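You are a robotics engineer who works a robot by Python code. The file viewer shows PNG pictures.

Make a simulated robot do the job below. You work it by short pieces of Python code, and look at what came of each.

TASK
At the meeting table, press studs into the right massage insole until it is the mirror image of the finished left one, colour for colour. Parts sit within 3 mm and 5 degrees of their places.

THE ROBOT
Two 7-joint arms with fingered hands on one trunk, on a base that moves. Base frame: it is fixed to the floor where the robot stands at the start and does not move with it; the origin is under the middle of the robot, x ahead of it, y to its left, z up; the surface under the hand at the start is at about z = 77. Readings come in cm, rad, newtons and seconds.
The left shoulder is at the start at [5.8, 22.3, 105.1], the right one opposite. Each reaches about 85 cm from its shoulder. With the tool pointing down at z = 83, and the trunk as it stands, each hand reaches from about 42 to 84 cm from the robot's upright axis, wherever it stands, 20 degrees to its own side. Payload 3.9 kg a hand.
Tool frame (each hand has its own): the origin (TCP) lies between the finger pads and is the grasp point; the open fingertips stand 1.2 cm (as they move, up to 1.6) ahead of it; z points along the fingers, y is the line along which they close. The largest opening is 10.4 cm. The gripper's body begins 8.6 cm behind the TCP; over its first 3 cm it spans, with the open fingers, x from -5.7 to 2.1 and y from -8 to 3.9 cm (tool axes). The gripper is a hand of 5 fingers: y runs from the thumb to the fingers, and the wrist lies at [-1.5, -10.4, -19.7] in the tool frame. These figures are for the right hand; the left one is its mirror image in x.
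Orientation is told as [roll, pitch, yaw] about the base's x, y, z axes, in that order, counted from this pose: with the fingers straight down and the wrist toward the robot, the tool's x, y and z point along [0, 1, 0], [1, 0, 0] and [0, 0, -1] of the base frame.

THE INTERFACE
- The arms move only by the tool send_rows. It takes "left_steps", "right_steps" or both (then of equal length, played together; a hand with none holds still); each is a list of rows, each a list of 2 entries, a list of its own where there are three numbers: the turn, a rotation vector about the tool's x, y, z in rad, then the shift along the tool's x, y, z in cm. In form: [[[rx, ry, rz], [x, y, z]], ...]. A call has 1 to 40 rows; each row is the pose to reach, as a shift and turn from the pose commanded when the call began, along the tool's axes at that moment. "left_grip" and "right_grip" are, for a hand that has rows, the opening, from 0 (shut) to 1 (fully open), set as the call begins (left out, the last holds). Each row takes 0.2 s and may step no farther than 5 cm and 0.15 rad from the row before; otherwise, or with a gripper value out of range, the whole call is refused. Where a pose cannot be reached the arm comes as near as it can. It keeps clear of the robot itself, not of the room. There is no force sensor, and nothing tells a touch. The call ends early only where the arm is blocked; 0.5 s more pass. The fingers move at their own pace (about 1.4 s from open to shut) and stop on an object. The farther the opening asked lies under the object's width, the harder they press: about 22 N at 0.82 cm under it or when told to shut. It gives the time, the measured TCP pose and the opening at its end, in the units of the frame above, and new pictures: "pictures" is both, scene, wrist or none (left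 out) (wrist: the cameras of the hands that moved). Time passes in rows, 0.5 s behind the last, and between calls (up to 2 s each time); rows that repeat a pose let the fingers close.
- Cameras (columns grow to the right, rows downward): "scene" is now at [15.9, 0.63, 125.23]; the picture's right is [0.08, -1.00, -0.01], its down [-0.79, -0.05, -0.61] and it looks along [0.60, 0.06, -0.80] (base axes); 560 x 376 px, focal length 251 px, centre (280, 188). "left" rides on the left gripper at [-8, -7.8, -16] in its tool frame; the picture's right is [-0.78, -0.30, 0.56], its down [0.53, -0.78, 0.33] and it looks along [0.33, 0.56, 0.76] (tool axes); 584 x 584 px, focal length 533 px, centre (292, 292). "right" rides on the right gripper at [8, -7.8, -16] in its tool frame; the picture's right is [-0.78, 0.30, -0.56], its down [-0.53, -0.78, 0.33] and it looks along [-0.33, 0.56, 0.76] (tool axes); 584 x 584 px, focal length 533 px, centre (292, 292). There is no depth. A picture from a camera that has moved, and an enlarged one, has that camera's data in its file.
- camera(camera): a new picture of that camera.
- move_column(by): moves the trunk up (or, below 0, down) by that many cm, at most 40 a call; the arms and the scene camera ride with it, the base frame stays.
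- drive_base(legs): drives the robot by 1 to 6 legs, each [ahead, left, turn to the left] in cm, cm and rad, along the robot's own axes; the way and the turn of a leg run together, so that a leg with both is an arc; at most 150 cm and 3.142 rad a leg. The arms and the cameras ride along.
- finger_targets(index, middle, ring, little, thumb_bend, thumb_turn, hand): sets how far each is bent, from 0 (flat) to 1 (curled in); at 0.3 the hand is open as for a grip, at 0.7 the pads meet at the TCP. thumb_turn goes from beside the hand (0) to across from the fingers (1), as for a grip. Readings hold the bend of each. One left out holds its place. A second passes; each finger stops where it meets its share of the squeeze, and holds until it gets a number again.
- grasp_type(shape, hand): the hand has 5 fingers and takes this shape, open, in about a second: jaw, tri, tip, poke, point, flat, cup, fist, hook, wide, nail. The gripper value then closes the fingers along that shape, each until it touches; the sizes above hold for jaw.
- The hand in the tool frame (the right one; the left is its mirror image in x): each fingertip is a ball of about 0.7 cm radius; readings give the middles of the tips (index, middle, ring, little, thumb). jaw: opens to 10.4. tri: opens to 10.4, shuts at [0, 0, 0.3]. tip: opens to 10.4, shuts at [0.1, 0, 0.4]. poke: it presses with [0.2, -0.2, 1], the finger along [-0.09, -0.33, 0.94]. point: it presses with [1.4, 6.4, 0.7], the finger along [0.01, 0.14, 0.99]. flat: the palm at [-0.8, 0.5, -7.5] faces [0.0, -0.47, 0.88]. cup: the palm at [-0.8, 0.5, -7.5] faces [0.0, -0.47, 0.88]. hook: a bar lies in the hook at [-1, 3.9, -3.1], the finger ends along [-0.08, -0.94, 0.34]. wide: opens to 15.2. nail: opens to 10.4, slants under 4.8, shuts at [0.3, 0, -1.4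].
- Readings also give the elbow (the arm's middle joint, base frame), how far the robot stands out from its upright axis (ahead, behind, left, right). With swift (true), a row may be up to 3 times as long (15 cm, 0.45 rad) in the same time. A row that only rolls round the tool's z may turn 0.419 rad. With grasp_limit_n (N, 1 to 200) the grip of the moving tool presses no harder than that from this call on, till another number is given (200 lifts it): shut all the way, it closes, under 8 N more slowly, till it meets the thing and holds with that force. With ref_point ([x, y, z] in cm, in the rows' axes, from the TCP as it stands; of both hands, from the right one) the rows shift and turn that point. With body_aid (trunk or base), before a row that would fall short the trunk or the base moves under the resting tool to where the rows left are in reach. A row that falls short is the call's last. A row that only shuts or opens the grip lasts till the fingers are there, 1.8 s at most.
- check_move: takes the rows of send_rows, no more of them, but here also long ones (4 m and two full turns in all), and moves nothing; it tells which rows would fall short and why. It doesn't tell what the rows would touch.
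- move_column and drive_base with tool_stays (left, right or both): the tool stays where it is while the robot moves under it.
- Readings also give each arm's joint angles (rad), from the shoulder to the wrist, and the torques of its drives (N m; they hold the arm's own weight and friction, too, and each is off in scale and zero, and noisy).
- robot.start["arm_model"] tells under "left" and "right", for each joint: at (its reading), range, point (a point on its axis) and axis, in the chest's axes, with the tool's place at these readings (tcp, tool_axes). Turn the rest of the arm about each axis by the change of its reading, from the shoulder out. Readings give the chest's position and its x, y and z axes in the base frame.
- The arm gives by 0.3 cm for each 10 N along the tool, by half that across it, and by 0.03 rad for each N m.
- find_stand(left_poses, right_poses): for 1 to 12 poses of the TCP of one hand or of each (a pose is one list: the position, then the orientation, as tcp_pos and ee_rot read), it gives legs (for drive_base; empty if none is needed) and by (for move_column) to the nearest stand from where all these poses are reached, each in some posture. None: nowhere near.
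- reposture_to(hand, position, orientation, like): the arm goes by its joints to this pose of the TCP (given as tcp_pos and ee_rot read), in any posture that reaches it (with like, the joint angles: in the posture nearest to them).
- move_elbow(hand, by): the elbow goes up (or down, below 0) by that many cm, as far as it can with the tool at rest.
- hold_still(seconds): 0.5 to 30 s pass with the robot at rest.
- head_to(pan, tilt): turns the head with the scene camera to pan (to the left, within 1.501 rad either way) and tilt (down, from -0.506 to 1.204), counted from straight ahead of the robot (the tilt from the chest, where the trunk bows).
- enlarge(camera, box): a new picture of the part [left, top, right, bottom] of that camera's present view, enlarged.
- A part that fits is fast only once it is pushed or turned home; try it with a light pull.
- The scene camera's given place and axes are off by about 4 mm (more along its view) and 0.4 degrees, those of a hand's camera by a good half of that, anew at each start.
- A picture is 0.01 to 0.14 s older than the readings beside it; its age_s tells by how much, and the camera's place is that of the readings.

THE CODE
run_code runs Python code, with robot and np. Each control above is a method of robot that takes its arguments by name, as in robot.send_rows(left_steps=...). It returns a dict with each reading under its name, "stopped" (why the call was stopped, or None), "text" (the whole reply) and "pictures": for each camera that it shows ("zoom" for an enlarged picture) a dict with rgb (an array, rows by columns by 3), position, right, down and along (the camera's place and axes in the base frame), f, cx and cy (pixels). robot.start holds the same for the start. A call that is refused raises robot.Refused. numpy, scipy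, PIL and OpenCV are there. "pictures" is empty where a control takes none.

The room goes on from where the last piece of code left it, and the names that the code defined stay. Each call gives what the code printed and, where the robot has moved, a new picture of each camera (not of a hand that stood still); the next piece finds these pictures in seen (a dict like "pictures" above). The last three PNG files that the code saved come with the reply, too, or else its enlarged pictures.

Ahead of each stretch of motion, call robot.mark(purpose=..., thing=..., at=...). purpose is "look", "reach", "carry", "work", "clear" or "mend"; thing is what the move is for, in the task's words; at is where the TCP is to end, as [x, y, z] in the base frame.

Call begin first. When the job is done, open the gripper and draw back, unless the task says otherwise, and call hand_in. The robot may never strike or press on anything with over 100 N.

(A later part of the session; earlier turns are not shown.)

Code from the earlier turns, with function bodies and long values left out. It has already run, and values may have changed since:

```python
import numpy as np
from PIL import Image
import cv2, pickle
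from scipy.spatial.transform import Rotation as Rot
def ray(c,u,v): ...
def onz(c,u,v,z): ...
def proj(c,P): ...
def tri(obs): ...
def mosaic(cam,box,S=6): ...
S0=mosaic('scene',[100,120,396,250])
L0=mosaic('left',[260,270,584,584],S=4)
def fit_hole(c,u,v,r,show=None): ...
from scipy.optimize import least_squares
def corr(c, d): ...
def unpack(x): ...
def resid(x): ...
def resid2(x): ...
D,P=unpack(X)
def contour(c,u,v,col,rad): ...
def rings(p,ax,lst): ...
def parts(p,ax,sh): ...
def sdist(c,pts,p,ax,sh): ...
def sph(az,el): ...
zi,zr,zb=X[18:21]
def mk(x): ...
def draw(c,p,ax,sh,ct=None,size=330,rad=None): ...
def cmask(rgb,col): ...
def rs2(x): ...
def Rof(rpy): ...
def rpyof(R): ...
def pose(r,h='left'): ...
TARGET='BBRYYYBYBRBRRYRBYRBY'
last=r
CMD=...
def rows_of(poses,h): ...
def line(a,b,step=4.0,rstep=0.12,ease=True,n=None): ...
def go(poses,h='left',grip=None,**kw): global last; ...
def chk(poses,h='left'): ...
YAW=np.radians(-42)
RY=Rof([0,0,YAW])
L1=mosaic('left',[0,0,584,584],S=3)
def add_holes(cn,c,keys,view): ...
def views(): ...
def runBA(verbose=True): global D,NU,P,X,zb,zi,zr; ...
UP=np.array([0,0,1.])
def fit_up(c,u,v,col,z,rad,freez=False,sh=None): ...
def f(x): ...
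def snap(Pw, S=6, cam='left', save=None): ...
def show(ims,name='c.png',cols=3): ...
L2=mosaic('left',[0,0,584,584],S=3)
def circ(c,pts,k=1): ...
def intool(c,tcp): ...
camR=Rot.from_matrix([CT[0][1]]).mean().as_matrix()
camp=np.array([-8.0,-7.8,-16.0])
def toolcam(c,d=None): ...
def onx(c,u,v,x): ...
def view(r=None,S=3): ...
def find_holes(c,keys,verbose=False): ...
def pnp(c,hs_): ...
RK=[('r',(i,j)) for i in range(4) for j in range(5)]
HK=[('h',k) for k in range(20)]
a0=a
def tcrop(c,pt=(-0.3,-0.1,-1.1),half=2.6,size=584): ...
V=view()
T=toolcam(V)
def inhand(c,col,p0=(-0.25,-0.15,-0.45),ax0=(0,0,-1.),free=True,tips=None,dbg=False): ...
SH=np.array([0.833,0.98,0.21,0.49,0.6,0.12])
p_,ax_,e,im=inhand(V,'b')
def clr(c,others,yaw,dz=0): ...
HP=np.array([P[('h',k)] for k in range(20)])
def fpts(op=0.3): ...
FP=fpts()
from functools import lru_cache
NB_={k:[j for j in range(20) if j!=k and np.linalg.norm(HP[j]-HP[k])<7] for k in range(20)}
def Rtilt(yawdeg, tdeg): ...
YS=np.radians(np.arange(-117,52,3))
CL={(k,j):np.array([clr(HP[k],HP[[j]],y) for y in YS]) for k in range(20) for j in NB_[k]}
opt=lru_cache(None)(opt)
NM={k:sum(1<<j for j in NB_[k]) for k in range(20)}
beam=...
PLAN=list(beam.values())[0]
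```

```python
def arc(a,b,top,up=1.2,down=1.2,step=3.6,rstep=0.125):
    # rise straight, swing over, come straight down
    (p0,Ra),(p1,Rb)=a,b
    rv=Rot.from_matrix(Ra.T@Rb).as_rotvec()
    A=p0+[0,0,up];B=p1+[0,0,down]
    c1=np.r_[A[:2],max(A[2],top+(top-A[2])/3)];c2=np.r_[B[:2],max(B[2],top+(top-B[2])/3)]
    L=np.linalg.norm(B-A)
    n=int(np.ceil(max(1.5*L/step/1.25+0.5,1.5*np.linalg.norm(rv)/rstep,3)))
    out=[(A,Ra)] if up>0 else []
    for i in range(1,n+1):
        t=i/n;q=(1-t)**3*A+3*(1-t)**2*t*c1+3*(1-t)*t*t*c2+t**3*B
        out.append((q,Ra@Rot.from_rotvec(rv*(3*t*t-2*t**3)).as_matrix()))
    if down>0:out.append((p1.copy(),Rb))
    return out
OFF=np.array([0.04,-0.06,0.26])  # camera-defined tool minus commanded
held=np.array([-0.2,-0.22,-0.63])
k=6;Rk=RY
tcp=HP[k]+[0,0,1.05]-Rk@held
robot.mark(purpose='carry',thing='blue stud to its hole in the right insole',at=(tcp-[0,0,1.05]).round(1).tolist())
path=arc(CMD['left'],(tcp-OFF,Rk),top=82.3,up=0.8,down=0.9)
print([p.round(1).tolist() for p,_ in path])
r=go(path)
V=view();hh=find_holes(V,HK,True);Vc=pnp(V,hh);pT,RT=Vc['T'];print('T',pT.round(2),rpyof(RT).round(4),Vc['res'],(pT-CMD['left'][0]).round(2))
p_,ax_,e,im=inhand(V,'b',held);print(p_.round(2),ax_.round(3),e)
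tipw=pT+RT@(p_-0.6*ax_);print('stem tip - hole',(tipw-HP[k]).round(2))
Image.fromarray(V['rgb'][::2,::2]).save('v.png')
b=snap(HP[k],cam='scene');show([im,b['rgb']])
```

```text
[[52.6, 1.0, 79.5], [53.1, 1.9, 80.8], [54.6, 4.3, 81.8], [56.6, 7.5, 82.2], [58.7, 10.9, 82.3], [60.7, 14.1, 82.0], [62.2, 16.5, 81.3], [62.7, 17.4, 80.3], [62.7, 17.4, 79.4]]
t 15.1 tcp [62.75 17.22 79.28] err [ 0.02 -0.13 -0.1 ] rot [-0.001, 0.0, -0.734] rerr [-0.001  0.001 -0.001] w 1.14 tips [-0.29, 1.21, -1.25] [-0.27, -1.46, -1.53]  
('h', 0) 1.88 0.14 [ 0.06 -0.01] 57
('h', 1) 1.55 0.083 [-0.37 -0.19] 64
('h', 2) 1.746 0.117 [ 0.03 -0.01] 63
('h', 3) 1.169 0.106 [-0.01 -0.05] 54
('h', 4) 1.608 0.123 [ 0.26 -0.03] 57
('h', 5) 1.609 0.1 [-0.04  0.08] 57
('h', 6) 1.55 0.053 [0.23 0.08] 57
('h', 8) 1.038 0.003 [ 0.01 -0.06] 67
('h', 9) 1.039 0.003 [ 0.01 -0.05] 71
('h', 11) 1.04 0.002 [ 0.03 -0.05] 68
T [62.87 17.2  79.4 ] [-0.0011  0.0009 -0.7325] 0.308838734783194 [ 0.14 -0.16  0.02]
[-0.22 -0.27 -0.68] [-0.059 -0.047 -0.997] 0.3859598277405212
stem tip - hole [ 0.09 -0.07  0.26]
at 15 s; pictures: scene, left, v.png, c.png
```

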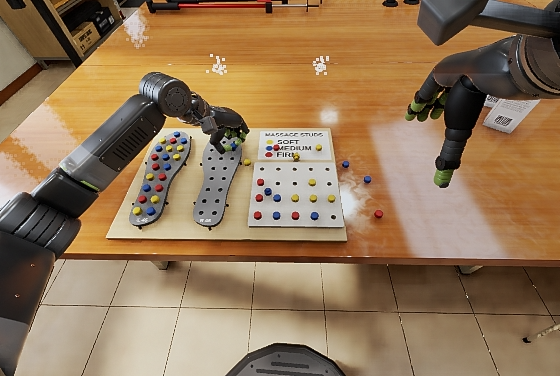

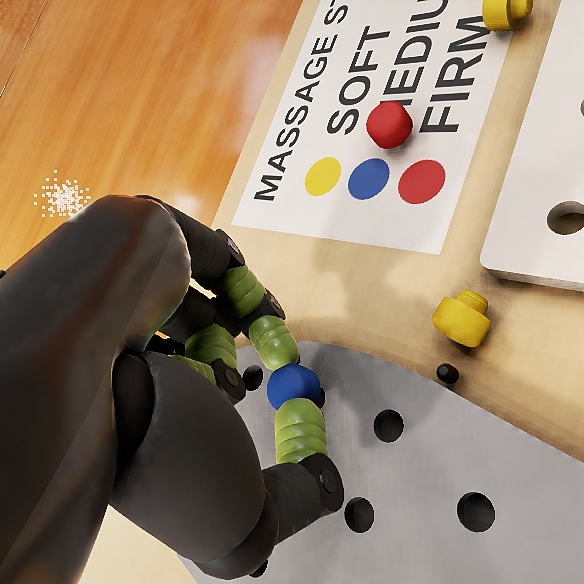

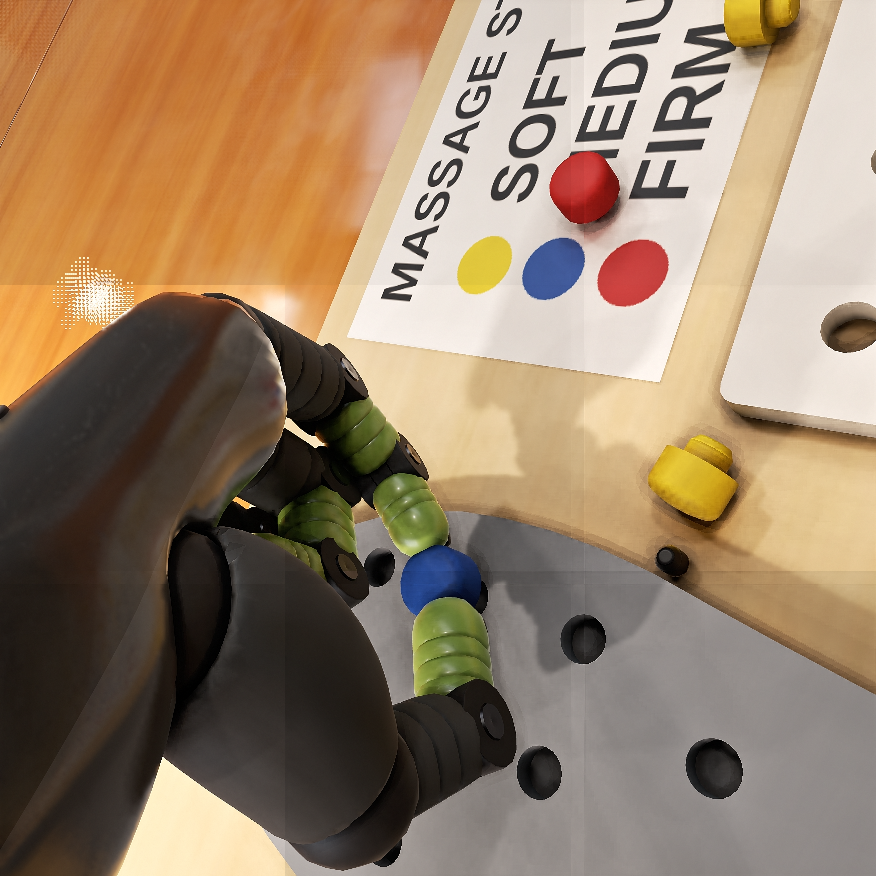

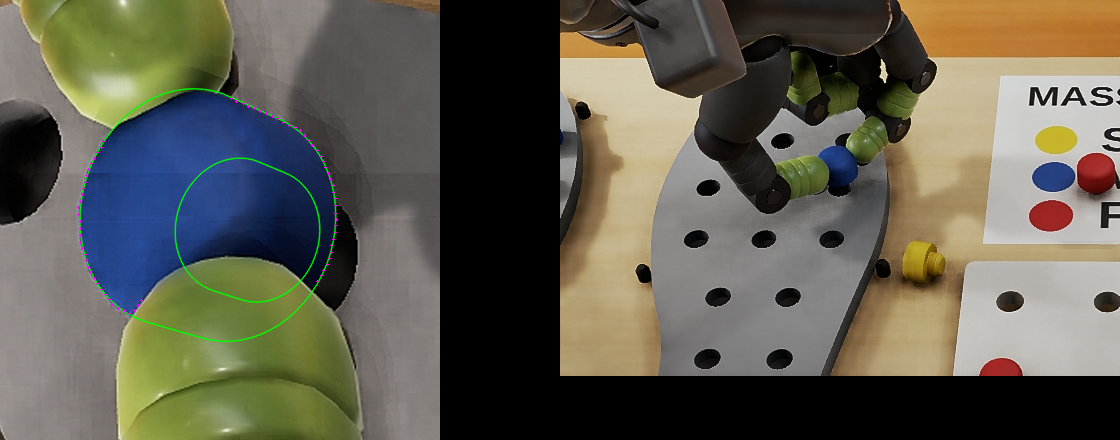

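```python
def scene_view(Pw):
    b=snap(Pw,cam='scene');c=b['raw'];out=[]
    for k in HK+RK:
        uv=proj(b,P[k]);rh=0.522 if k[0]=='h' else 0.572;rad=rh*b['f']/np.dot(P[k]-b['position'],b['along'])*0.85
        if not(20<uv[0]<540 and 20<uv[1]<356):continue
        try:q,e,pts=fit_hole(b,*uv,rad)
        except Exception:continue
        w=np.array([onz(b,*t,P[k][2])[:2] for t in pts]);A=np.c_[2*w,np.ones(len(w))];s2=np.linalg.lstsq(A,(w**2).sum(1),rcond=None)[0]
        rr_=np.sqrt(s2[2]+s2[0]**2+s2[1]**2);sd=np.std(np.linalg.norm(w-s2[:2],axis=1))
        if sd<0.02 and abs(rr_-rh)<0.04:out.append((k,proj(b,np.r_[s2[:2],P[k][2]])))
    f=lambda d:np.r_[np.concatenate([(proj(corr(b,d),P[k])-uv)/0.4 for k,uv in out]) if out else [],d/np.array([.06]*3+[.0015]*3)]
    s=least_squares(f,np.zeros(6),x_scale='jac');o=corr(b,s.x);o['n']=len(out);return o
B=scene_view(HP[k]);print(B['n'])
show([draw(B,pT+RT@p_,RT@ax_,SH,size=500,rad=45)])
```

```text
8
at 15 s; pictures: c.png
```

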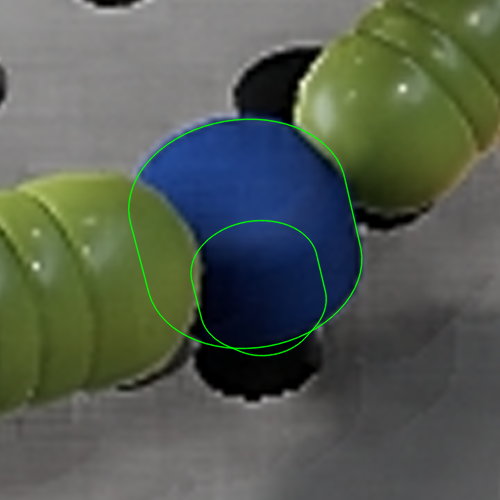

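```python
print(last['left_joint torques'])
robot.mark(purpose='work',thing='press the blue stud into its hole',at=[62.7,17.3,78.5])
p0=CMD['left'][0]+[-0.08,0.08,0]
r=go([(p0+[0,0,-0.1],RY),(p0+[0,0,-0.45],RY),(p0+[0,0,-0.8],RY),(p0+[0,0,-1.05],RY)]);print(r['left_joint torques'])
def measure(col,p0=None,ax0=(0,0,-1.),keys=None,k=None,S=3):
    global V,Vc,pT,RT
    V=view(S=S);hh=find_holes(V,keys or HK);Vc=pnp(V,hh);pT,RT=Vc['T']
    print('holes',len(hh),'T',pT.round(2),rpyof(RT).round(3),'res',round(Vc['res'],2),'T-cmd',(pT-CMD['left'][0]).round(2))
    p_,ax_,e,im=inhand(V,col,held if p0 is None else p0,ax0);print('in hand',p_.round(2),ax_.round(3),round(e,2))
    pw=pT+RT@p_;aw=RT@ax_
    if k is not None:print('underside - hole',(pw-HP[k]).round(2),'stem tip - hole',(pw-0.6*aw-HP[k]).round(2),'axis',aw.round(2))
    return p_,ax_,pw,aw,im
p_,ax_,pw,aw,im=measure('b',k=k)
B=scene_view(HP[k]);show([im,draw(B,HP[k],UP,SH,size=440,rad=45),draw(Vc,HP[k],UP,SH,size=440)])
```

```text
[15.03, 2.67, 4.63, 4.09, -0.09, 1.28, 0.2]
t 16.8 tcp [62.68 17.45 78.48] err [0.03 0.02 0.15] rot [-0.001, -0.002, -0.734] rerr [-0.002 -0.001 -0.001] w 1.14 tips [-0.29, 1.27, -1.36] [-0.27, -1.46, -1.53]  
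[14.28, 2.31, 4.08, 2.59, -0.07, 0.91, 0.06]
holes 2 T [62.81 17.29 78.53] [ 0.001 -0.001 -0.732] res 0.57 T-cmd [ 0.16 -0.14  0.2 ]
in hand [-0.25 -0.29 -0.72] [-0.011  0.012 -1.   ] 0.34
underside - hole [-0.04  0.    0.03] stem tip - hole [-0.04  0.01 -0.57] axis [ 0.   -0.02  1.  ]
at 17 s; pictures: scene, left, c.png
```

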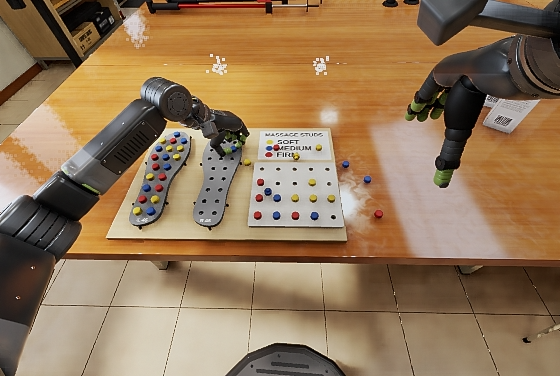

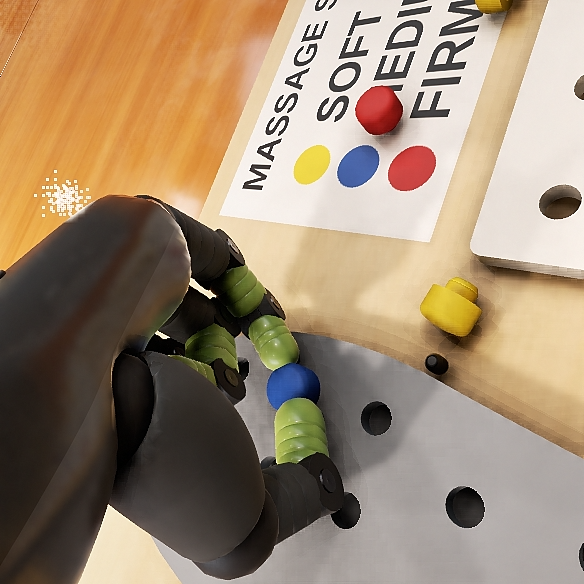

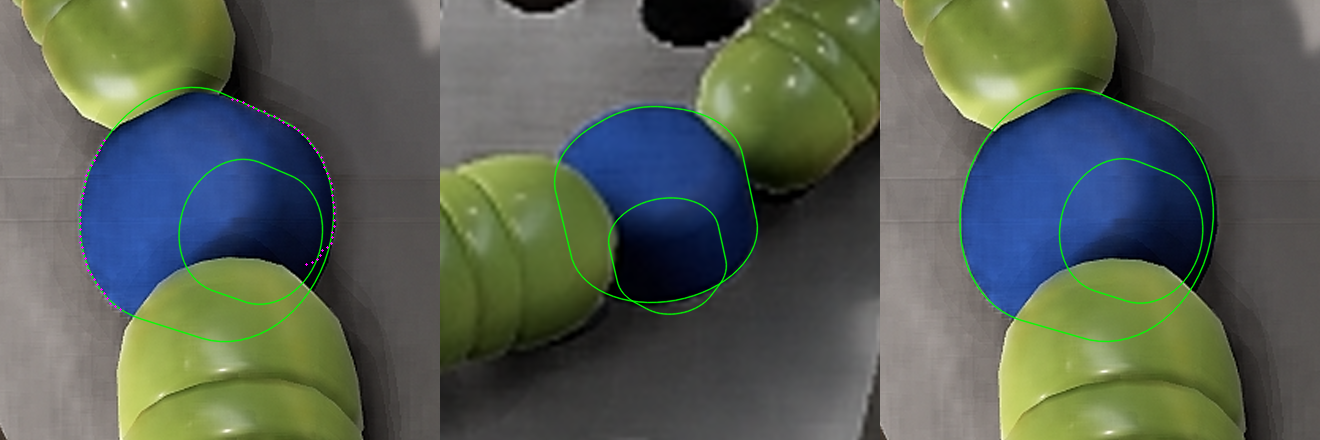

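```python
p0=CMD['left'][0]
r=go([(p0+[0,0,-0.3],RY)]);print(r['left_joint torques'])
a1=snap(HP[k]+[0,0,0.5],S=4);B1=scene_view(HP[k])
r=go([(p0+[0,0,0.15],RY),(p0+[0,0,0.55],RY)]);print(r['left_joint torques'])
a2=snap(HP[k]+[0,0,0.5],S=4);B2=scene_view(HP[k])
show([tcrop(a1,size=440),draw(B1,HP[k],UP,SH,size=440,rad=45),tcrop(a2,size=440),draw(B2,HP[k],UP,SH,size=440,rad=45)],cols=2)
```

```text
t 17.3 tcp [62.77 17.43 78.36] err [ 0.12 -0.    0.33] rot [0.001, -0.006, -0.732] rerr [-0.003 -0.005  0.001] w 1.2 tips [-0.3, 1.35, -1.42] [-0.27, -1.46, -1.53]  
[11.6, 1.85, 3.07, 1.46, -0.06, 0.38, 0.11]
t 18.8 tcp [62.66 17.53 78.92] err [0.01 0.1  0.04] rot [0.001, 0.0, -0.732] rerr [ 0.001 -0.001  0.001] w 1.13 tips [-0.28, 1.29, -1.26] [-0.27, -1.46, -1.53]  
[16.21, 1.94, 4.98, 4.23, -0.07, 1.16, 0.2]
at 19 s; pictures: scene, left, c.png
```

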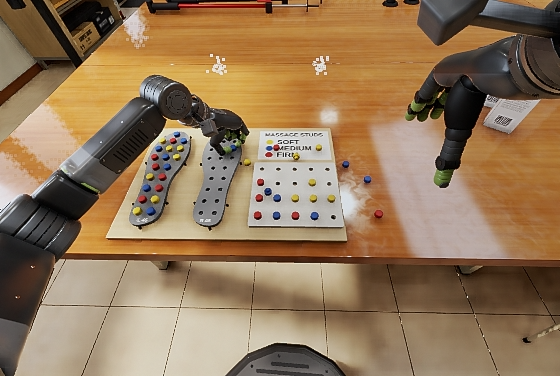

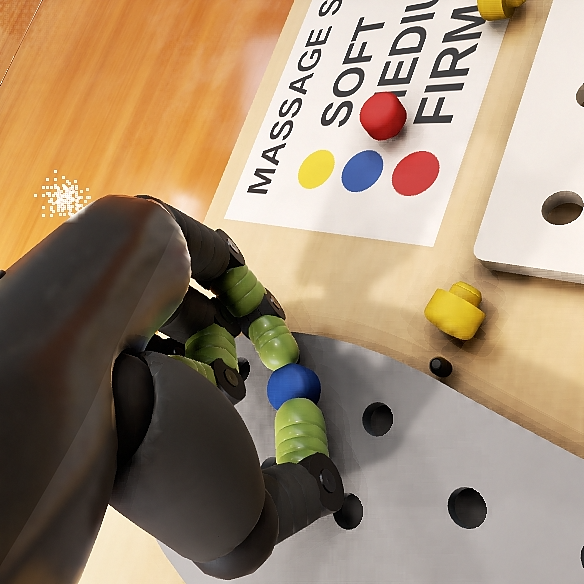

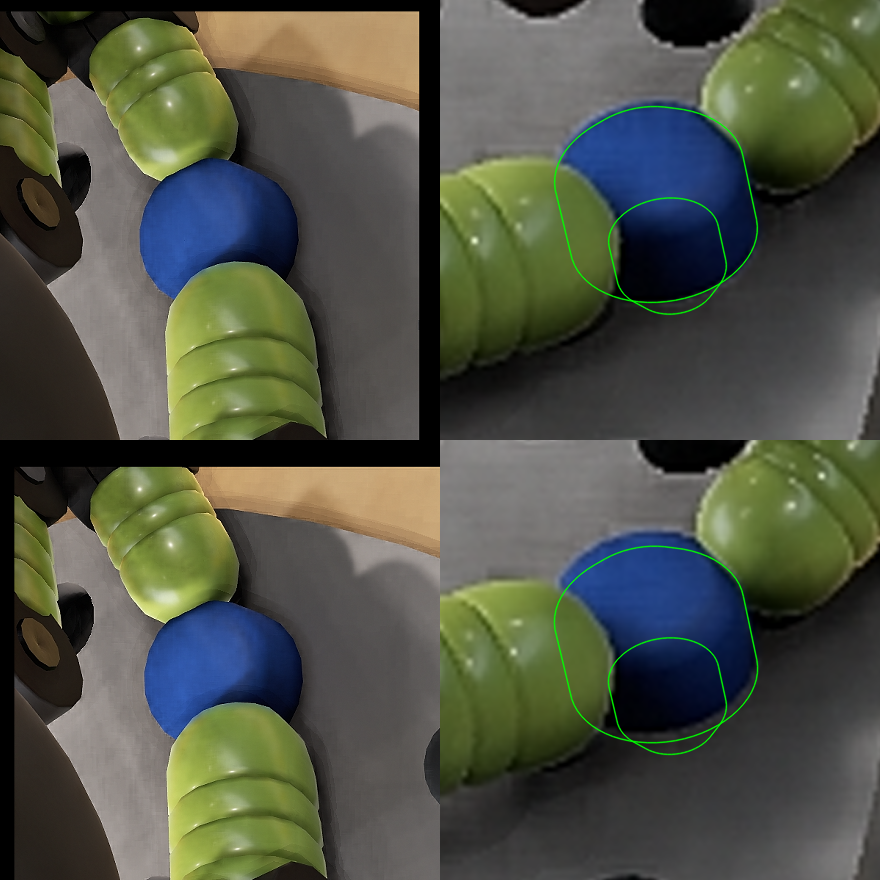

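```python
FILLED={6:'b'}
RACK={(1,0):'r',(1,3):'y',(2,0):'r',(2,1):'b',(2,2):'y',(2,3):'y',(2,4):'y',(3,0):'r',(3,1):'b',(3,2):'r',(3,3):'b'}
NAME={'r':'red','y':'yellow','b':'blue'}
held=np.array([-0.22,-0.25,-0.65]);OPEN=0.235
def find_studs(c,lst):
    cc=corr(c,D['left']);out=[];H_,W_=c['rgb'].shape[:2]
    for k,col in lst:
        uv=proj(cc,P[k]+[0,0,0.45]);dep=np.dot(P[k]-cc['position'],cc['along']);sc=c['f']/dep
        if dep<5 or not(1.1*sc<uv[0]<W_-1.1*sc and 1.1*sc<uv[1]<H_-1.1*sc):continue
        try:
            ct=contour(cc,*uv,col,1.45*sc)
            s=least_squares(lambda x:sdist(cc,ct,np.r_[x,P[k][2]],UP,SH),P[k][:2],loss='cauchy',f_scale=0.7)
        except Exception:continue
        if np.mean(np.abs(s.fun)<0.025*sc)>0.75 and np.linalg.norm(s.x-P[k][:2])<0.5 and len(ct)>50: out.append((k,proj(cc,np.r_[s.x,P[k][2]])))
    return out
def pnp(c,hs_,st_=[],sst=1.5):
    def f(d):
        cc=corr(c,D['left']+d)
        return np.r_[np.concatenate([(proj(cc,P[k])-uv)/0.7 for k,uv in hs_]+[(proj(cc,P[k])-uv)/sst for k,uv in st_]+[[]]),d/np.array([.07]*3+[.002]*3)]
    s=least_squares(f,np.zeros(6),x_scale='jac',loss='soft_l1',f_scale=2);cc=corr(c,D['left']+s.x)
    Rw=np.array([cc['right'],cc['down'],cc['along']]).T@camR.T
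    cc['T']=(cc['position']-Rw@camp,Rw);cc['res']=np.abs(s.fun[:-6]).max() if len(s.fun)>6 else 0
    return cc
def locate(where):
    global V,Vc,pT,RT
    V=view()
    if where=='insole':
        hh=find_holes(V,[('h',k) for k in range(20) if k not in FILLED]);ss=find_studs(V,[(('h',k),c) for k,c in FILLED.items()]);Vc=pnp(V,hh,ss,1.5)
    else:
        hh=find_holes(V,[k for k in RK if k[1] not in RACK]);ss=find_studs(V,[(('r',k),c) for k,c in RACK.items()]);Vc=pnp(V,hh,ss,4)
    pT,RT=Vc['T']
    print('holes',len(hh),'studs',len(ss),'T',pT.round(2),rpyof(RT).round(3),'res',round(Vc['res'],2),'T-cmd',(pT-CMD['left'][0]).round(2),'T-read',(pT-V['tcp'][0]).round(2))
def Ryaw(d):return Rof([0,0,np.radians(d)])
def hover_pick(pos,col,yaw,top=82.0,what='in the rack',up=1.3):
    R=Ryaw(yaw);tcp=np.asarray(pos)-R@held
    robot.mark(purpose='reach',thing=NAME[col]+' stud '+what,at=tcp.round(1).tolist())
    return go(arc(CMD['left'],(tcp+[0,0,1.6]-[0.05,-0.05,0.2],R),top=top,up=up,down=0))
def release():
    p0,R=CMD['left']
    robot.mark(purpose='clear',thing='let go of the pressed stud',at=(p0+[0,0,1.5]).round(1).tolist())
r=go([(p0+[0,0,0.08],RY)])
release();r=go([CMD['left']],grip=OPEN)
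src=(1,3)
r=hover_pick(P[('r',src)],'y',-40)
locate('rack')
q,e,ct=fit_up(Vc,*proj(Vc,P[('r',src)]+[0,0,.45]),'y',zr,115);print(q.round(2),P[('r',src)].round(2),e)
B=scene_view(HP[6]);show([draw(Vc,q,UP,SH,ct,size=440),draw(B,HP[6],UP,SH,size=440,rad=60)])
```

```text
t 19.4 tcp [62.71 17.42 78.53] err [ 0.06 -0.01  0.12] rot [0.001, 0.0, -0.732] rerr [ 0.001 -0.001  0.001] w 1.13 tips [-0.28, 1.29, -1.26] [-0.27, -1.46, -1.53]  
t 21.0 tcp [62.7  17.39 78.49] err [ 0.05 -0.04  0.08] rot [0.001, 0.0, -0.732] rerr [ 0.001 -0.001  0.001] w 2.46 tips [-0.2, 2.09, -1.4] [-0.22, -2.0, -1.52]  
t 24.2 tcp [52.92 -2.95 79.84] err [0.13 0.01 0.04] rot [0.002, 0.0, -0.697] rerr [ 0.002 -0.001  0.001] w 2.47 tips [-0.2, 2.09, -1.4] [-0.22, -2.0, -1.52]  
holes 2 studs 3 T [52.94 -3.12 79.78] [ 0.003  0.001 -0.695] res 0.29 T-cmd [ 0.15 -0.16 -0.02] T-read [ 0.02 -0.17 -0.06]
[52.51 -3.02 79.05] [52.51 -3.01 79.05] 0.5248816471749933
at 24 s; pictures: scene, left, c.png
```

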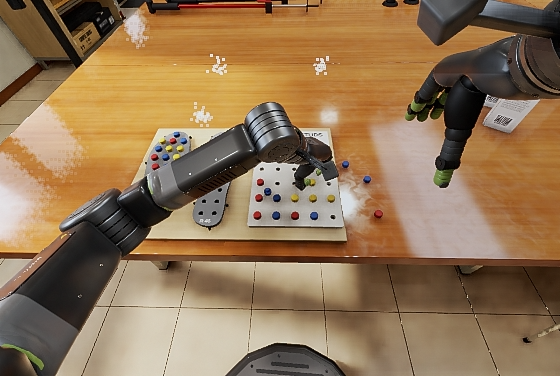

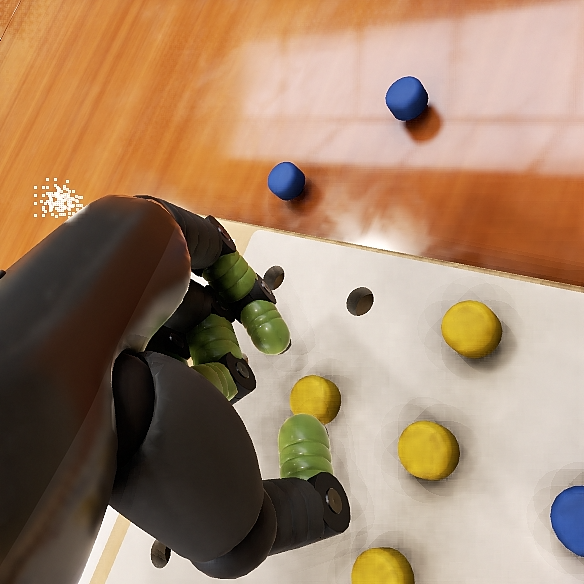

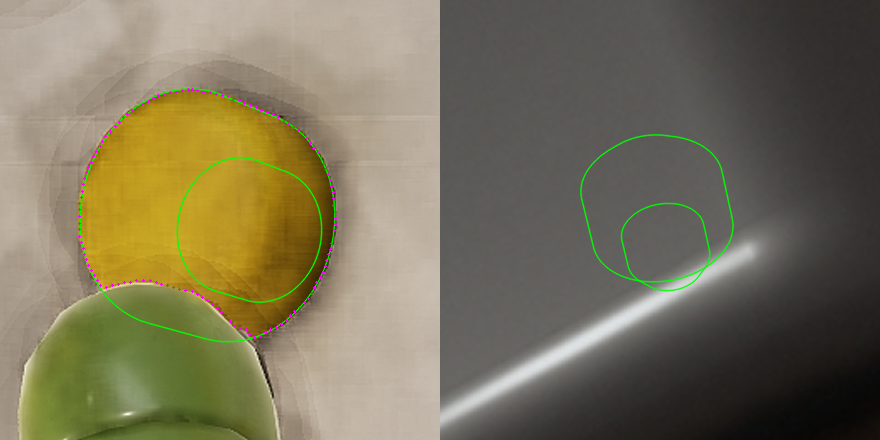

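```python
TOFF=np.array([0.14,-0.15,0.02])
def grab(q,col,hd=None,extra=0.05):
    hd=held if hd is None else hd
    p0,R=CMD['left'];d=q-RT@hd-pT-[0,0,extra];print('delta',d.round(2))
    pz=p0+d
    go([(np.r_[pz[:2],p0[2]+d[2]*0.3],R),(np.r_[pz[:2],p0[2]+d[2]*0.75],R),(pz,R)])
    r=go([(pz,R)],grip=0.0,grasp_limit_n=5);print(r['left_joint torques'])
    a=snap(q+[0,0,0.5],S=3);p_,ax_,e,im=inhand(a,col,hd);print('in hand',p_.round(2),ax_.round(3),round(e,2))
    ft=np.array(r['left_fingertips']);sep=ft[0,1]-ft[4,1]
    return (2.5<sep<3.1 and np.linalg.norm(p_-hd)<0.3),p_,im
def carry(k,col,yaw,hd,top=82.3):
    R=Ryaw(yaw);tcp=HP[k]-R@hd
    robot.mark(purpose='carry',thing=NAME[col]+' stud to its hole in the right insole',at=tcp.round(1).tolist())
    go(arc(CMD['left'],(tcp+[0,0,1.0]-TOFF,R),top=top,up=0.8,down=0.9))
    return aim(k,col,hd)
def aim(k,col,hd,ax0=(0,0,-1.)):
    global AIM
    locate('insole')
    p_,ax_,e,im=inhand(V,col,hd,ax0);pw=pT+RT@p_;aw=RT@ax_
    print('in hand',p_.round(2),ax_.round(3),round(e,2),'| stem tip - hole',(pw-0.6*aw-HP[k]).round(2),'axis',aw.round(2))
    AIM=(pw,aw,p_,ax_)
    B=scene_view(HP[k]);return [im,draw(B,pw,aw,SH,size=440,rad=50)]
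ok,hd,im=grab(q,'y');ims=[im];del RACK[src]
if ok: ims+=carry(5,'y',-45,hd)
show(ims)
```

```text
delta [-0.1   0.11 -1.43]
t 25.2 tcp [52.63 -2.92 78.37] err [-0.06 -0.08  0.  ] rot [0.002, 0.0, -0.697] rerr [ 0.002 -0.001  0.001] w 2.47 tips [-0.2, 2.09, -1.4] [-0.22, -2.0, -1.52]  
t 26.6 tcp [52.7  -2.86 78.31] err [ 0.01 -0.02 -0.06] rot [0.002, 0.0, -0.697] rerr [ 0.002 -0.001  0.001] w 1.32 tips [-0.29, 1.31, -1.41] [-0.28, -1.48, -1.49]  
[14.21, 0.02, 4.71, 3.99, -0.34, 1.02, 0.13]
in hand [-0.22 -0.22 -0.72] [-0.092 -0.03  -0.995] 0.31
t 29.3 tcp [62.68 20.31 79.85] err [ 0.17 -0.02  0.36] rot [0.0, -0.001, -0.782] rerr [-0.001 -0.001  0.003] w 1.19 tips [-0.35, 1.31, -1.26] [-0.28, -1.48, -1.49]  
holes 5 studs 1 T [62.76 20.15 79.79] [ 0.001 -0.001 -0.784] res 0.46 T-cmd [ 0.25 -0.18  0.31] T-read [ 0.08 -0.16 -0.06]
in hand [-0.26 -0.23 -0.68] [-0.102 -0.045 -0.994] 0.35 | stem tip - hole [ 0.14 -0.02  0.66] axis [-0.11 -0.04  0.99]
at 29 s; pictures: scene, left, c.png
```

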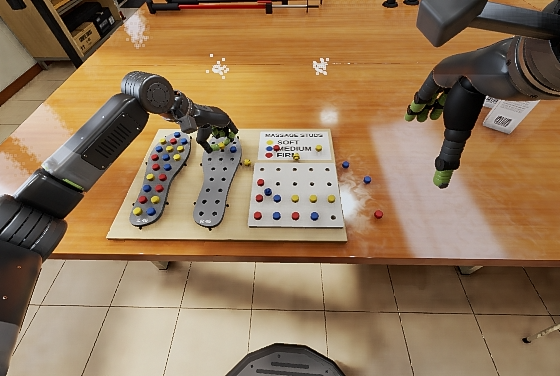

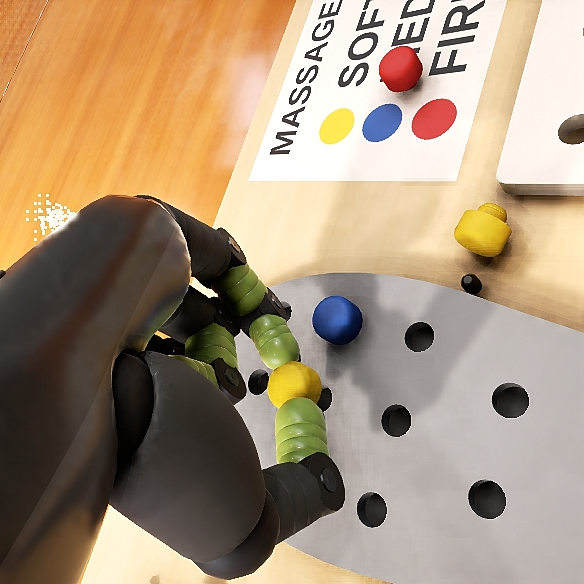

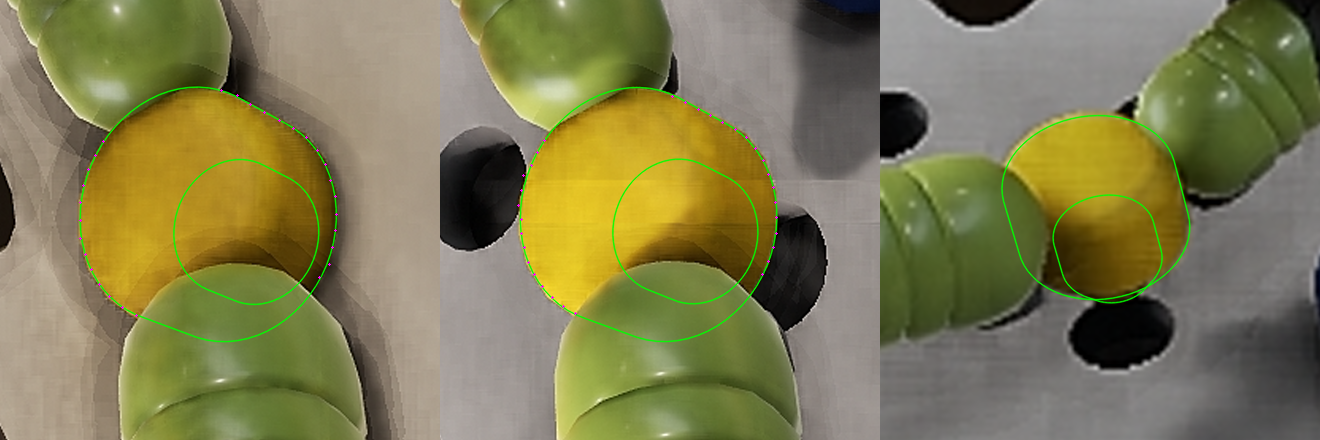

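```python
def parts(p,ax,sh):
    Rh,Hh,ch,rs_,ls,cs_=sh[:6];cv=sh[6] if len(sh)>6 else ch;bl=sh[7] if len(sh)>7 else 0.0
    return [rings(p,ax,[(Rh,0),(Rh,Hh-cv),(Rh-ch*(0.5-bl),Hh-cv*(0.5-bl)),(Rh-ch,Hh)]),rings(p,ax,[(rs_,0),(rs_,-ls+cs_*1.5),(rs_-cs_,-ls)])]
def contour2(c,u,v,col,rad):
    # sub-pixel outline: refine the mask's outline on the chroma gradient
    from scipy.ndimage import map_coordinates
    q=contour(c,u,v,col,rad);cen=q.mean(0)
    t=np.roll(q,-3,0)-np.roll(q,3,0);n=np.c_[t[:,1],-t[:,0]];n/=np.linalg.norm(n,axis=1)[:,None]+1e-9
    n*=np.sign(((q-cen)*n).sum(1))[:,None]
    s=np.arange(-4,4.01,0.25);pp=q[:,None]+s[None,:,None]*n[:,None]
    x0,y0=int(max(q[:,0].min()-8,0)),int(max(q[:,1].min()-8,0));sub=c['rgb'][y0:int(q[:,1].max()+9),x0:int(q[:,0].max()+9)].astype(float)
    pr=np.stack([map_coordinates(sub[...,i],[pp[...,1]-0.5-y0,pp[...,0]-0.5-x0],order=1,mode='nearest') for i in range(3)],-1)
    a,b=pr[:,:4].mean(1),pr[:,-4:].mean(1);d=b-a
    w=((pr-a[:,None])*d[:,None]).sum(2)/((d*d).sum(1)[:,None]+1e-9)
    off=4-np.clip(w,0,1).sum(1)*0.25+0.125
    return (q+n*off[:,None])[np.linalg.norm(d,axis=1)>25]
L1c=corr(L1,D['left']);L2c=corr(L2,D['left'])
its=[(L1c,'b',1085,1237,zr),(L1c,'b',1176,969,zr),(L1c,'b',1395,1355,zr),(L1c,'y',1262,715,zr),(L1c,'y',1578,756,zr),(L1c,'y',1661,480,zr),(Vc,'b',337*3,320*3,zi),(L1c,'b',1097,272,zb-1+0.6),(L1c,'y',756,539,zb+0.6),(Vc,'r',401*3,68*3,zb+0.6)]
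cts=[contour2(c,u,v,col,100) for c,col,u,v,z in its]
cl=contour2(Vc,483*3,232*3,'y',110)
def f(x):
    sh=x[:8];n=len(its)
    return np.r_[np.concatenate([sdist(it[0],ct,np.r_[x[8+2*i:10+2*i],it[4]],UP,sh) for i,(it,ct) in enumerate(zip(its,cts))]),sdist(Vc,cl,np.r_[x[-3:-1],zb+x[0]],sph(x[-1],0),sh),(x[3:6]-[0.49,0.6,0.12])/0.01]
s=least_squares(f,np.r_[0.833,0.98,0.21,0.49,0.6,0.12,0.21,0.1,np.concatenate([onz(c,u,v,z+.45)[:2] for c,_,u,v,z in its]),58.4,12.85,1.4],loss='cauchy',f_scale=0.5)
print(s.x[:8].round(3),np.median(abs(s.fun)),s.x[-3:].round(3),s.x[22:28].round(2))
sh=s.x[:8]
ims=[draw(its[i][0],np.r_[s.x[8+2*i:10+2*i],its[i][4]],UP,sh,cts[i],size=440,rad=85) for i in (0,3,6,7,9)]+[draw(Vc,np.r_[s.x[-3:-1],zb+sh[0]],sph(s.x[-1],0),sh,cl,size=440,rad=110)]
show(ims)
```

```text
[0.843 0.953 0.143 0.501 0.561 0.145 0.215 0.118] 0.2588227738032174 [58.361 12.663  1.372] [ 59.85 -11.54  64.51  -4.89  63.94   6.13]
at 29 s; pictures: c.png
```

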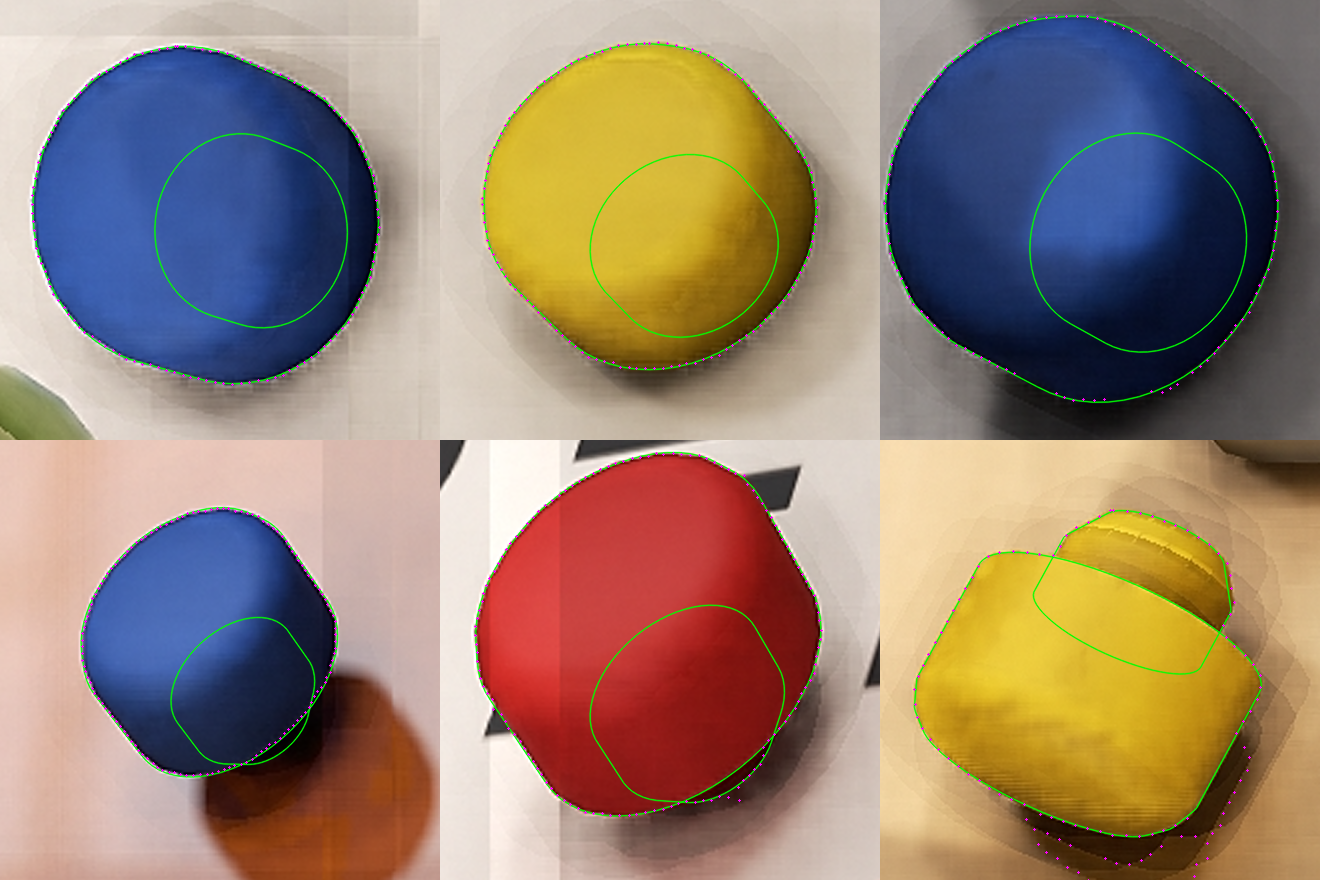

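```python
SH=np.array([0.843,0.953,0.143,0.5,0.57,0.14,0.215,0.118])
def clean(c,ct,sc):
    f_=c['rgb'].astype(int);gm=((f_[...,1]>f_[...,0]*1.04)&(f_[...,1]>f_[...,2]*1.15)).astype(np.uint8)
    gm=cv2.morphologyEx(gm,cv2.MORPH_OPEN,np.ones((3,3)))
    dt=cv2.distanceTransform(1-gm,cv2.DIST_L2,3);H_,W_=dt.shape
    return ct[dt[np.clip(ct[:,1].astype(int),0,H_-1),np.clip(ct[:,0].astype(int),0,W_-1)]>0.09*sc]
def inhand(c,col,p0=(-0.25,-0.15,-0.45),ax0=(0,0,-1.),sa=0.04,sz=0.04):
    T=toolcam(c);p0=np.array(p0,float);ax0=np.array(ax0,float)
    uv=proj(T,p0+ax0*0.45);sc=T['f']/18.5
    ct=clean(T,contour2(T,*uv,col,1.7*sc),sc)
    e1=np.cross(ax0,[0,1,0.]);e1/=np.linalg.norm(e1);e2=np.array([0,1.,0])
    def mk(x):
        ax=ax0+e1*x[3]+e2*x[4];ax/=np.linalg.norm(ax);return p0+ax0*0.5+x[:3]-ax*0.5,ax
    def f(x):
        p,ax=mk(x);d=sdist(T,ct,p,ax,SH)/(0.008*sc)
        return np.r_[np.sign(d)*np.sqrt(np.log1p(d*d)),x[2]/sz,x[3:]/sa]
    s=least_squares(lambda x:np.r_[sdist(T,ct,*mk(x),SH),x[2]/0.05,x[3:]/0.05],np.zeros(5),loss='soft_l1',f_scale=0.7)
    s=least_squares(f,s.x)
    p,ax=mk(s.x);return p,ax,np.median(abs(sdist(T,ct,p,ax,SH))),draw(T,p,ax,SH,ct,size=440)
def fit_up(c,u,v,col,z,rad,freez=False):
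    p0=onz(c,u,v,z+0.45);sc=c['f']/np.dot(p0-c['position'],c['along'])
    ct=clean(c,contour2(c,u,v,col,rad),sc)
    f=lambda x:sdist(c,ct,np.r_[x[:2],x[2] if freez else z],UP,SH)
    s=least_squares(f,np.r_[p0[:2],z] if freez else p0[:2],loss='cauchy',f_scale=0.7)
    return (s.x if freez else np.r_[s.x,z]),np.median(np.abs(s.fun)),ct
k=5
for sa in (0.001,0.04,0.3):
    p_,ax_,e,im=inhand(V,'y',hd,sa=sa);pw=pT+RT@p_;aw=RT@ax_
    print(sa,'in hand',p_.round(2),ax_.round(3),round(e,2),'| stem tip - hole',(pw-0.57*aw-HP[k]).round(2))
for a_ in (a0,a1,a2):print(inhand(a_,'b',held)[:3])
```

```text
0.001 in hand [-0.29 -0.24 -0.66] [-0.  0. -1.] 0.3 | stem tip - hole [ 0.05 -0.06  0.66]
0.04 in hand [-0.28 -0.27 -0.67] [-0.02   0.041 -0.999] 0.18 | stem tip - hole [ 0.02 -0.02  0.67]
0.3 in hand [-0.29 -0.28 -0.68] [-0.018  0.052 -0.998] 0.17 | stem tip - hole [ 0.01 -0.01  0.68]
(array([-0.199006 , -0.2728128, -0.6288521]), array([ 0.0026926 ,  0.02345476, -0.99972127]), np.float64(0.2911602185065192))
(array([-0.21031876, -0.26488469, -0.689003  ]), array([ 0.00492842,  0.02703023, -0.99962247]), np.float64(0.2799442911379515))
(array([-0.23115323, -0.27704158, -0.6238078 ]), array([ 0.02074129,  0.01518404, -0.99966957]), np.float64(0.2465984144726292))
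at 29 s; pictures: none, as the robot has not moved
```

```python
def aim(k,col,hd,ax0=(0,0,-1.),sa=0.05):
    global AIM
    locate('insole')
    p_,ax_,e,im=inhand(V,col,hd,ax0,sa=sa);pw=pT+RT@p_;aw=RT@ax_
    print('in hand',p_.round(2),ax_.round(3),round(e,2),'| stem tip - hole',(pw-0.57*aw-HP[k]).round(2),'axis',aw.round(2))
    AIM=(pw,aw,p_,ax_)
    B=scene_view(HP[k]);return [im,draw(B,pw,aw,SH,size=440,rad=50)]
robot.mark(purpose='work',thing='press the yellow stud into its hole',at=[62.6,20.3,78.5])
p0,R=CMD['left']
r=go([(p0+[-0.02,0.02,-0.5],R)])
show(aim(5,'y',hd))
```

```text
t 30.6 tcp [62.58 20.31 79.3 ] err [ 0.09 -0.04  0.31] rot [0.0, -0.001, -0.782] rerr [-0.001 -0.001  0.003] w 1.2 tips [-0.28, 1.21, -1.38] [-0.28, -1.48, -1.49]  
holes 5 studs 0 T [62.7  20.08 79.3 ] [-0.001 -0.004 -0.784] res 0.51 T-cmd [ 0.21 -0.27  0.31] T-read [ 0.12 -0.23 -0.  ]
in hand [-0.26 -0.27 -0.68] [-0.031  0.027 -0.999] 0.19 | stem tip - hole [-0.01 -0.07  0.19] axis [-0.01 -0.04  1.  ]
at 31 s; pictures: scene, left, c.png
```

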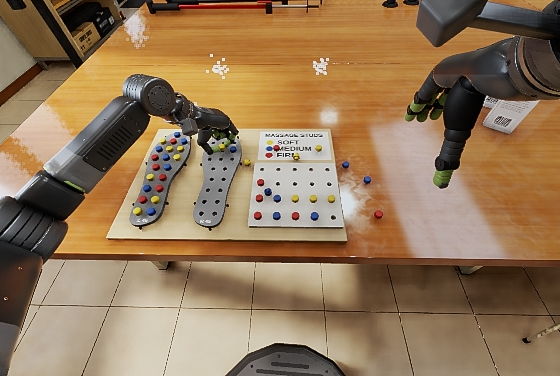

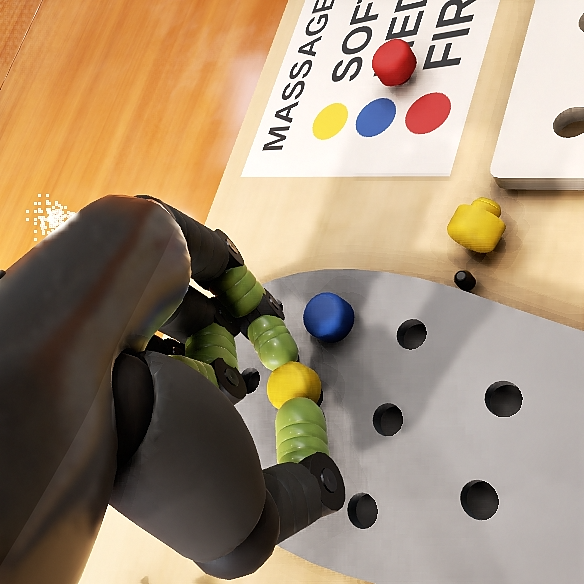

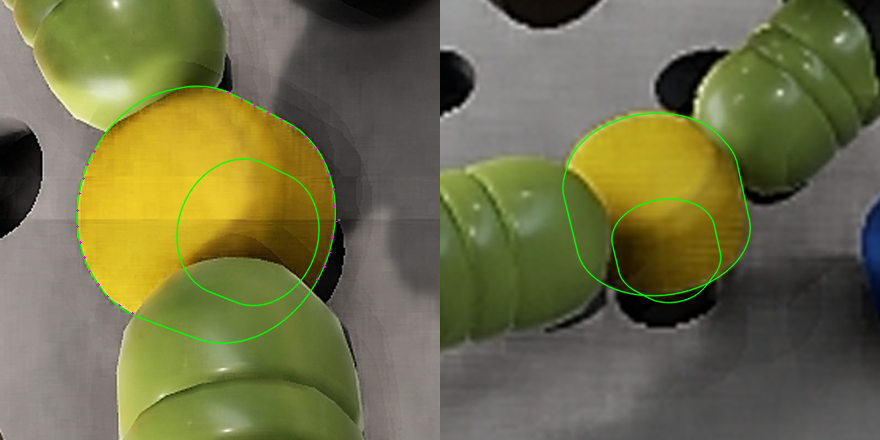

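```python
def cmask(rgb,col):
    f=rgb.astype(float)+1;r,g,b=f[...,0],f[...,1],f[...,2]
    if col=='r':return (g/r<0.5)&(b/r<0.5)&(g-b<0.12*r)&(r>22)
    if col=='b':return (b/r>1.45)&(b>20)
    if col=='y':return (b/g<0.42)&(g/r>0.55)&(g/r<0.99)&(r>30)
def press(k,col,push=0.42):
    pw,aw,p_,ax_=AIM;p0,R=CMD['left'];e=pw-0.57*aw-HP[k];t0=np.array(last['left_joint torques'])
    robot.mark(purpose='work',thing='press the '+NAME[col]+' stud into its hole',at=(p0-e-[0,0,0.57]).round(1).tolist())
    xy=p0[:2]-e[:2];zm=p0[2]-e[2]  # stem at the mouth
    zs=[max(zm+0.22,(p0[2]+zm)/2) if e[2]>0.25 else p0[2],zm,zm-0.3,zm-0.65,zm-0.57-push]
    r=go([(np.r_[xy,z],R) for z in zs]);print('dtorque',(np.array(r['left_joint torques'])-t0).round(2))
    locate('insole');p_,ax_,e,im=inhand(V,col,p_,sa=0.1);pw=pT+RT@p_;aw=RT@ax_
    off=pw-HP[k];print('in hand',p_.round(2),'underside - hole',off.round(2),'axis',aw.round(2),round(e,2))
    B=scene_view(HP[k])
    return off,[draw(Vc,HP[k],UP,SH,size=440),draw(B,HP[k],UP,SH,size=440,rad=50)]
off,ims=press(5,'y');show(ims)
```

```text
t 31.8 tcp [62.51 20.35 78.34] err [ 0.01 -0.07  0.53] rot [0.0, -0.006, -0.78] rerr [-0.004 -0.004  0.005] w 1.31 tips [-0.32, 1.31, -1.37] [-0.28, -1.48, -1.49]  
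dtorque [-3.9   1.06 -1.13 -1.3   0.08 -0.92 -0.04]
holes 4 studs 1 T [62.73 20.17 78.43] [ 0.    -0.006 -0.781] res 0.39 T-cmd [ 0.23 -0.24  0.62] T-read [ 0.22 -0.18  0.09]
in hand [-0.25 -0.26 -0.74] underside - hole [ 0.03 -0.   -0.05] axis [ 0.01 -0.02  1.  ] 0.29
at 32 s; pictures: scene, left, c.png
```

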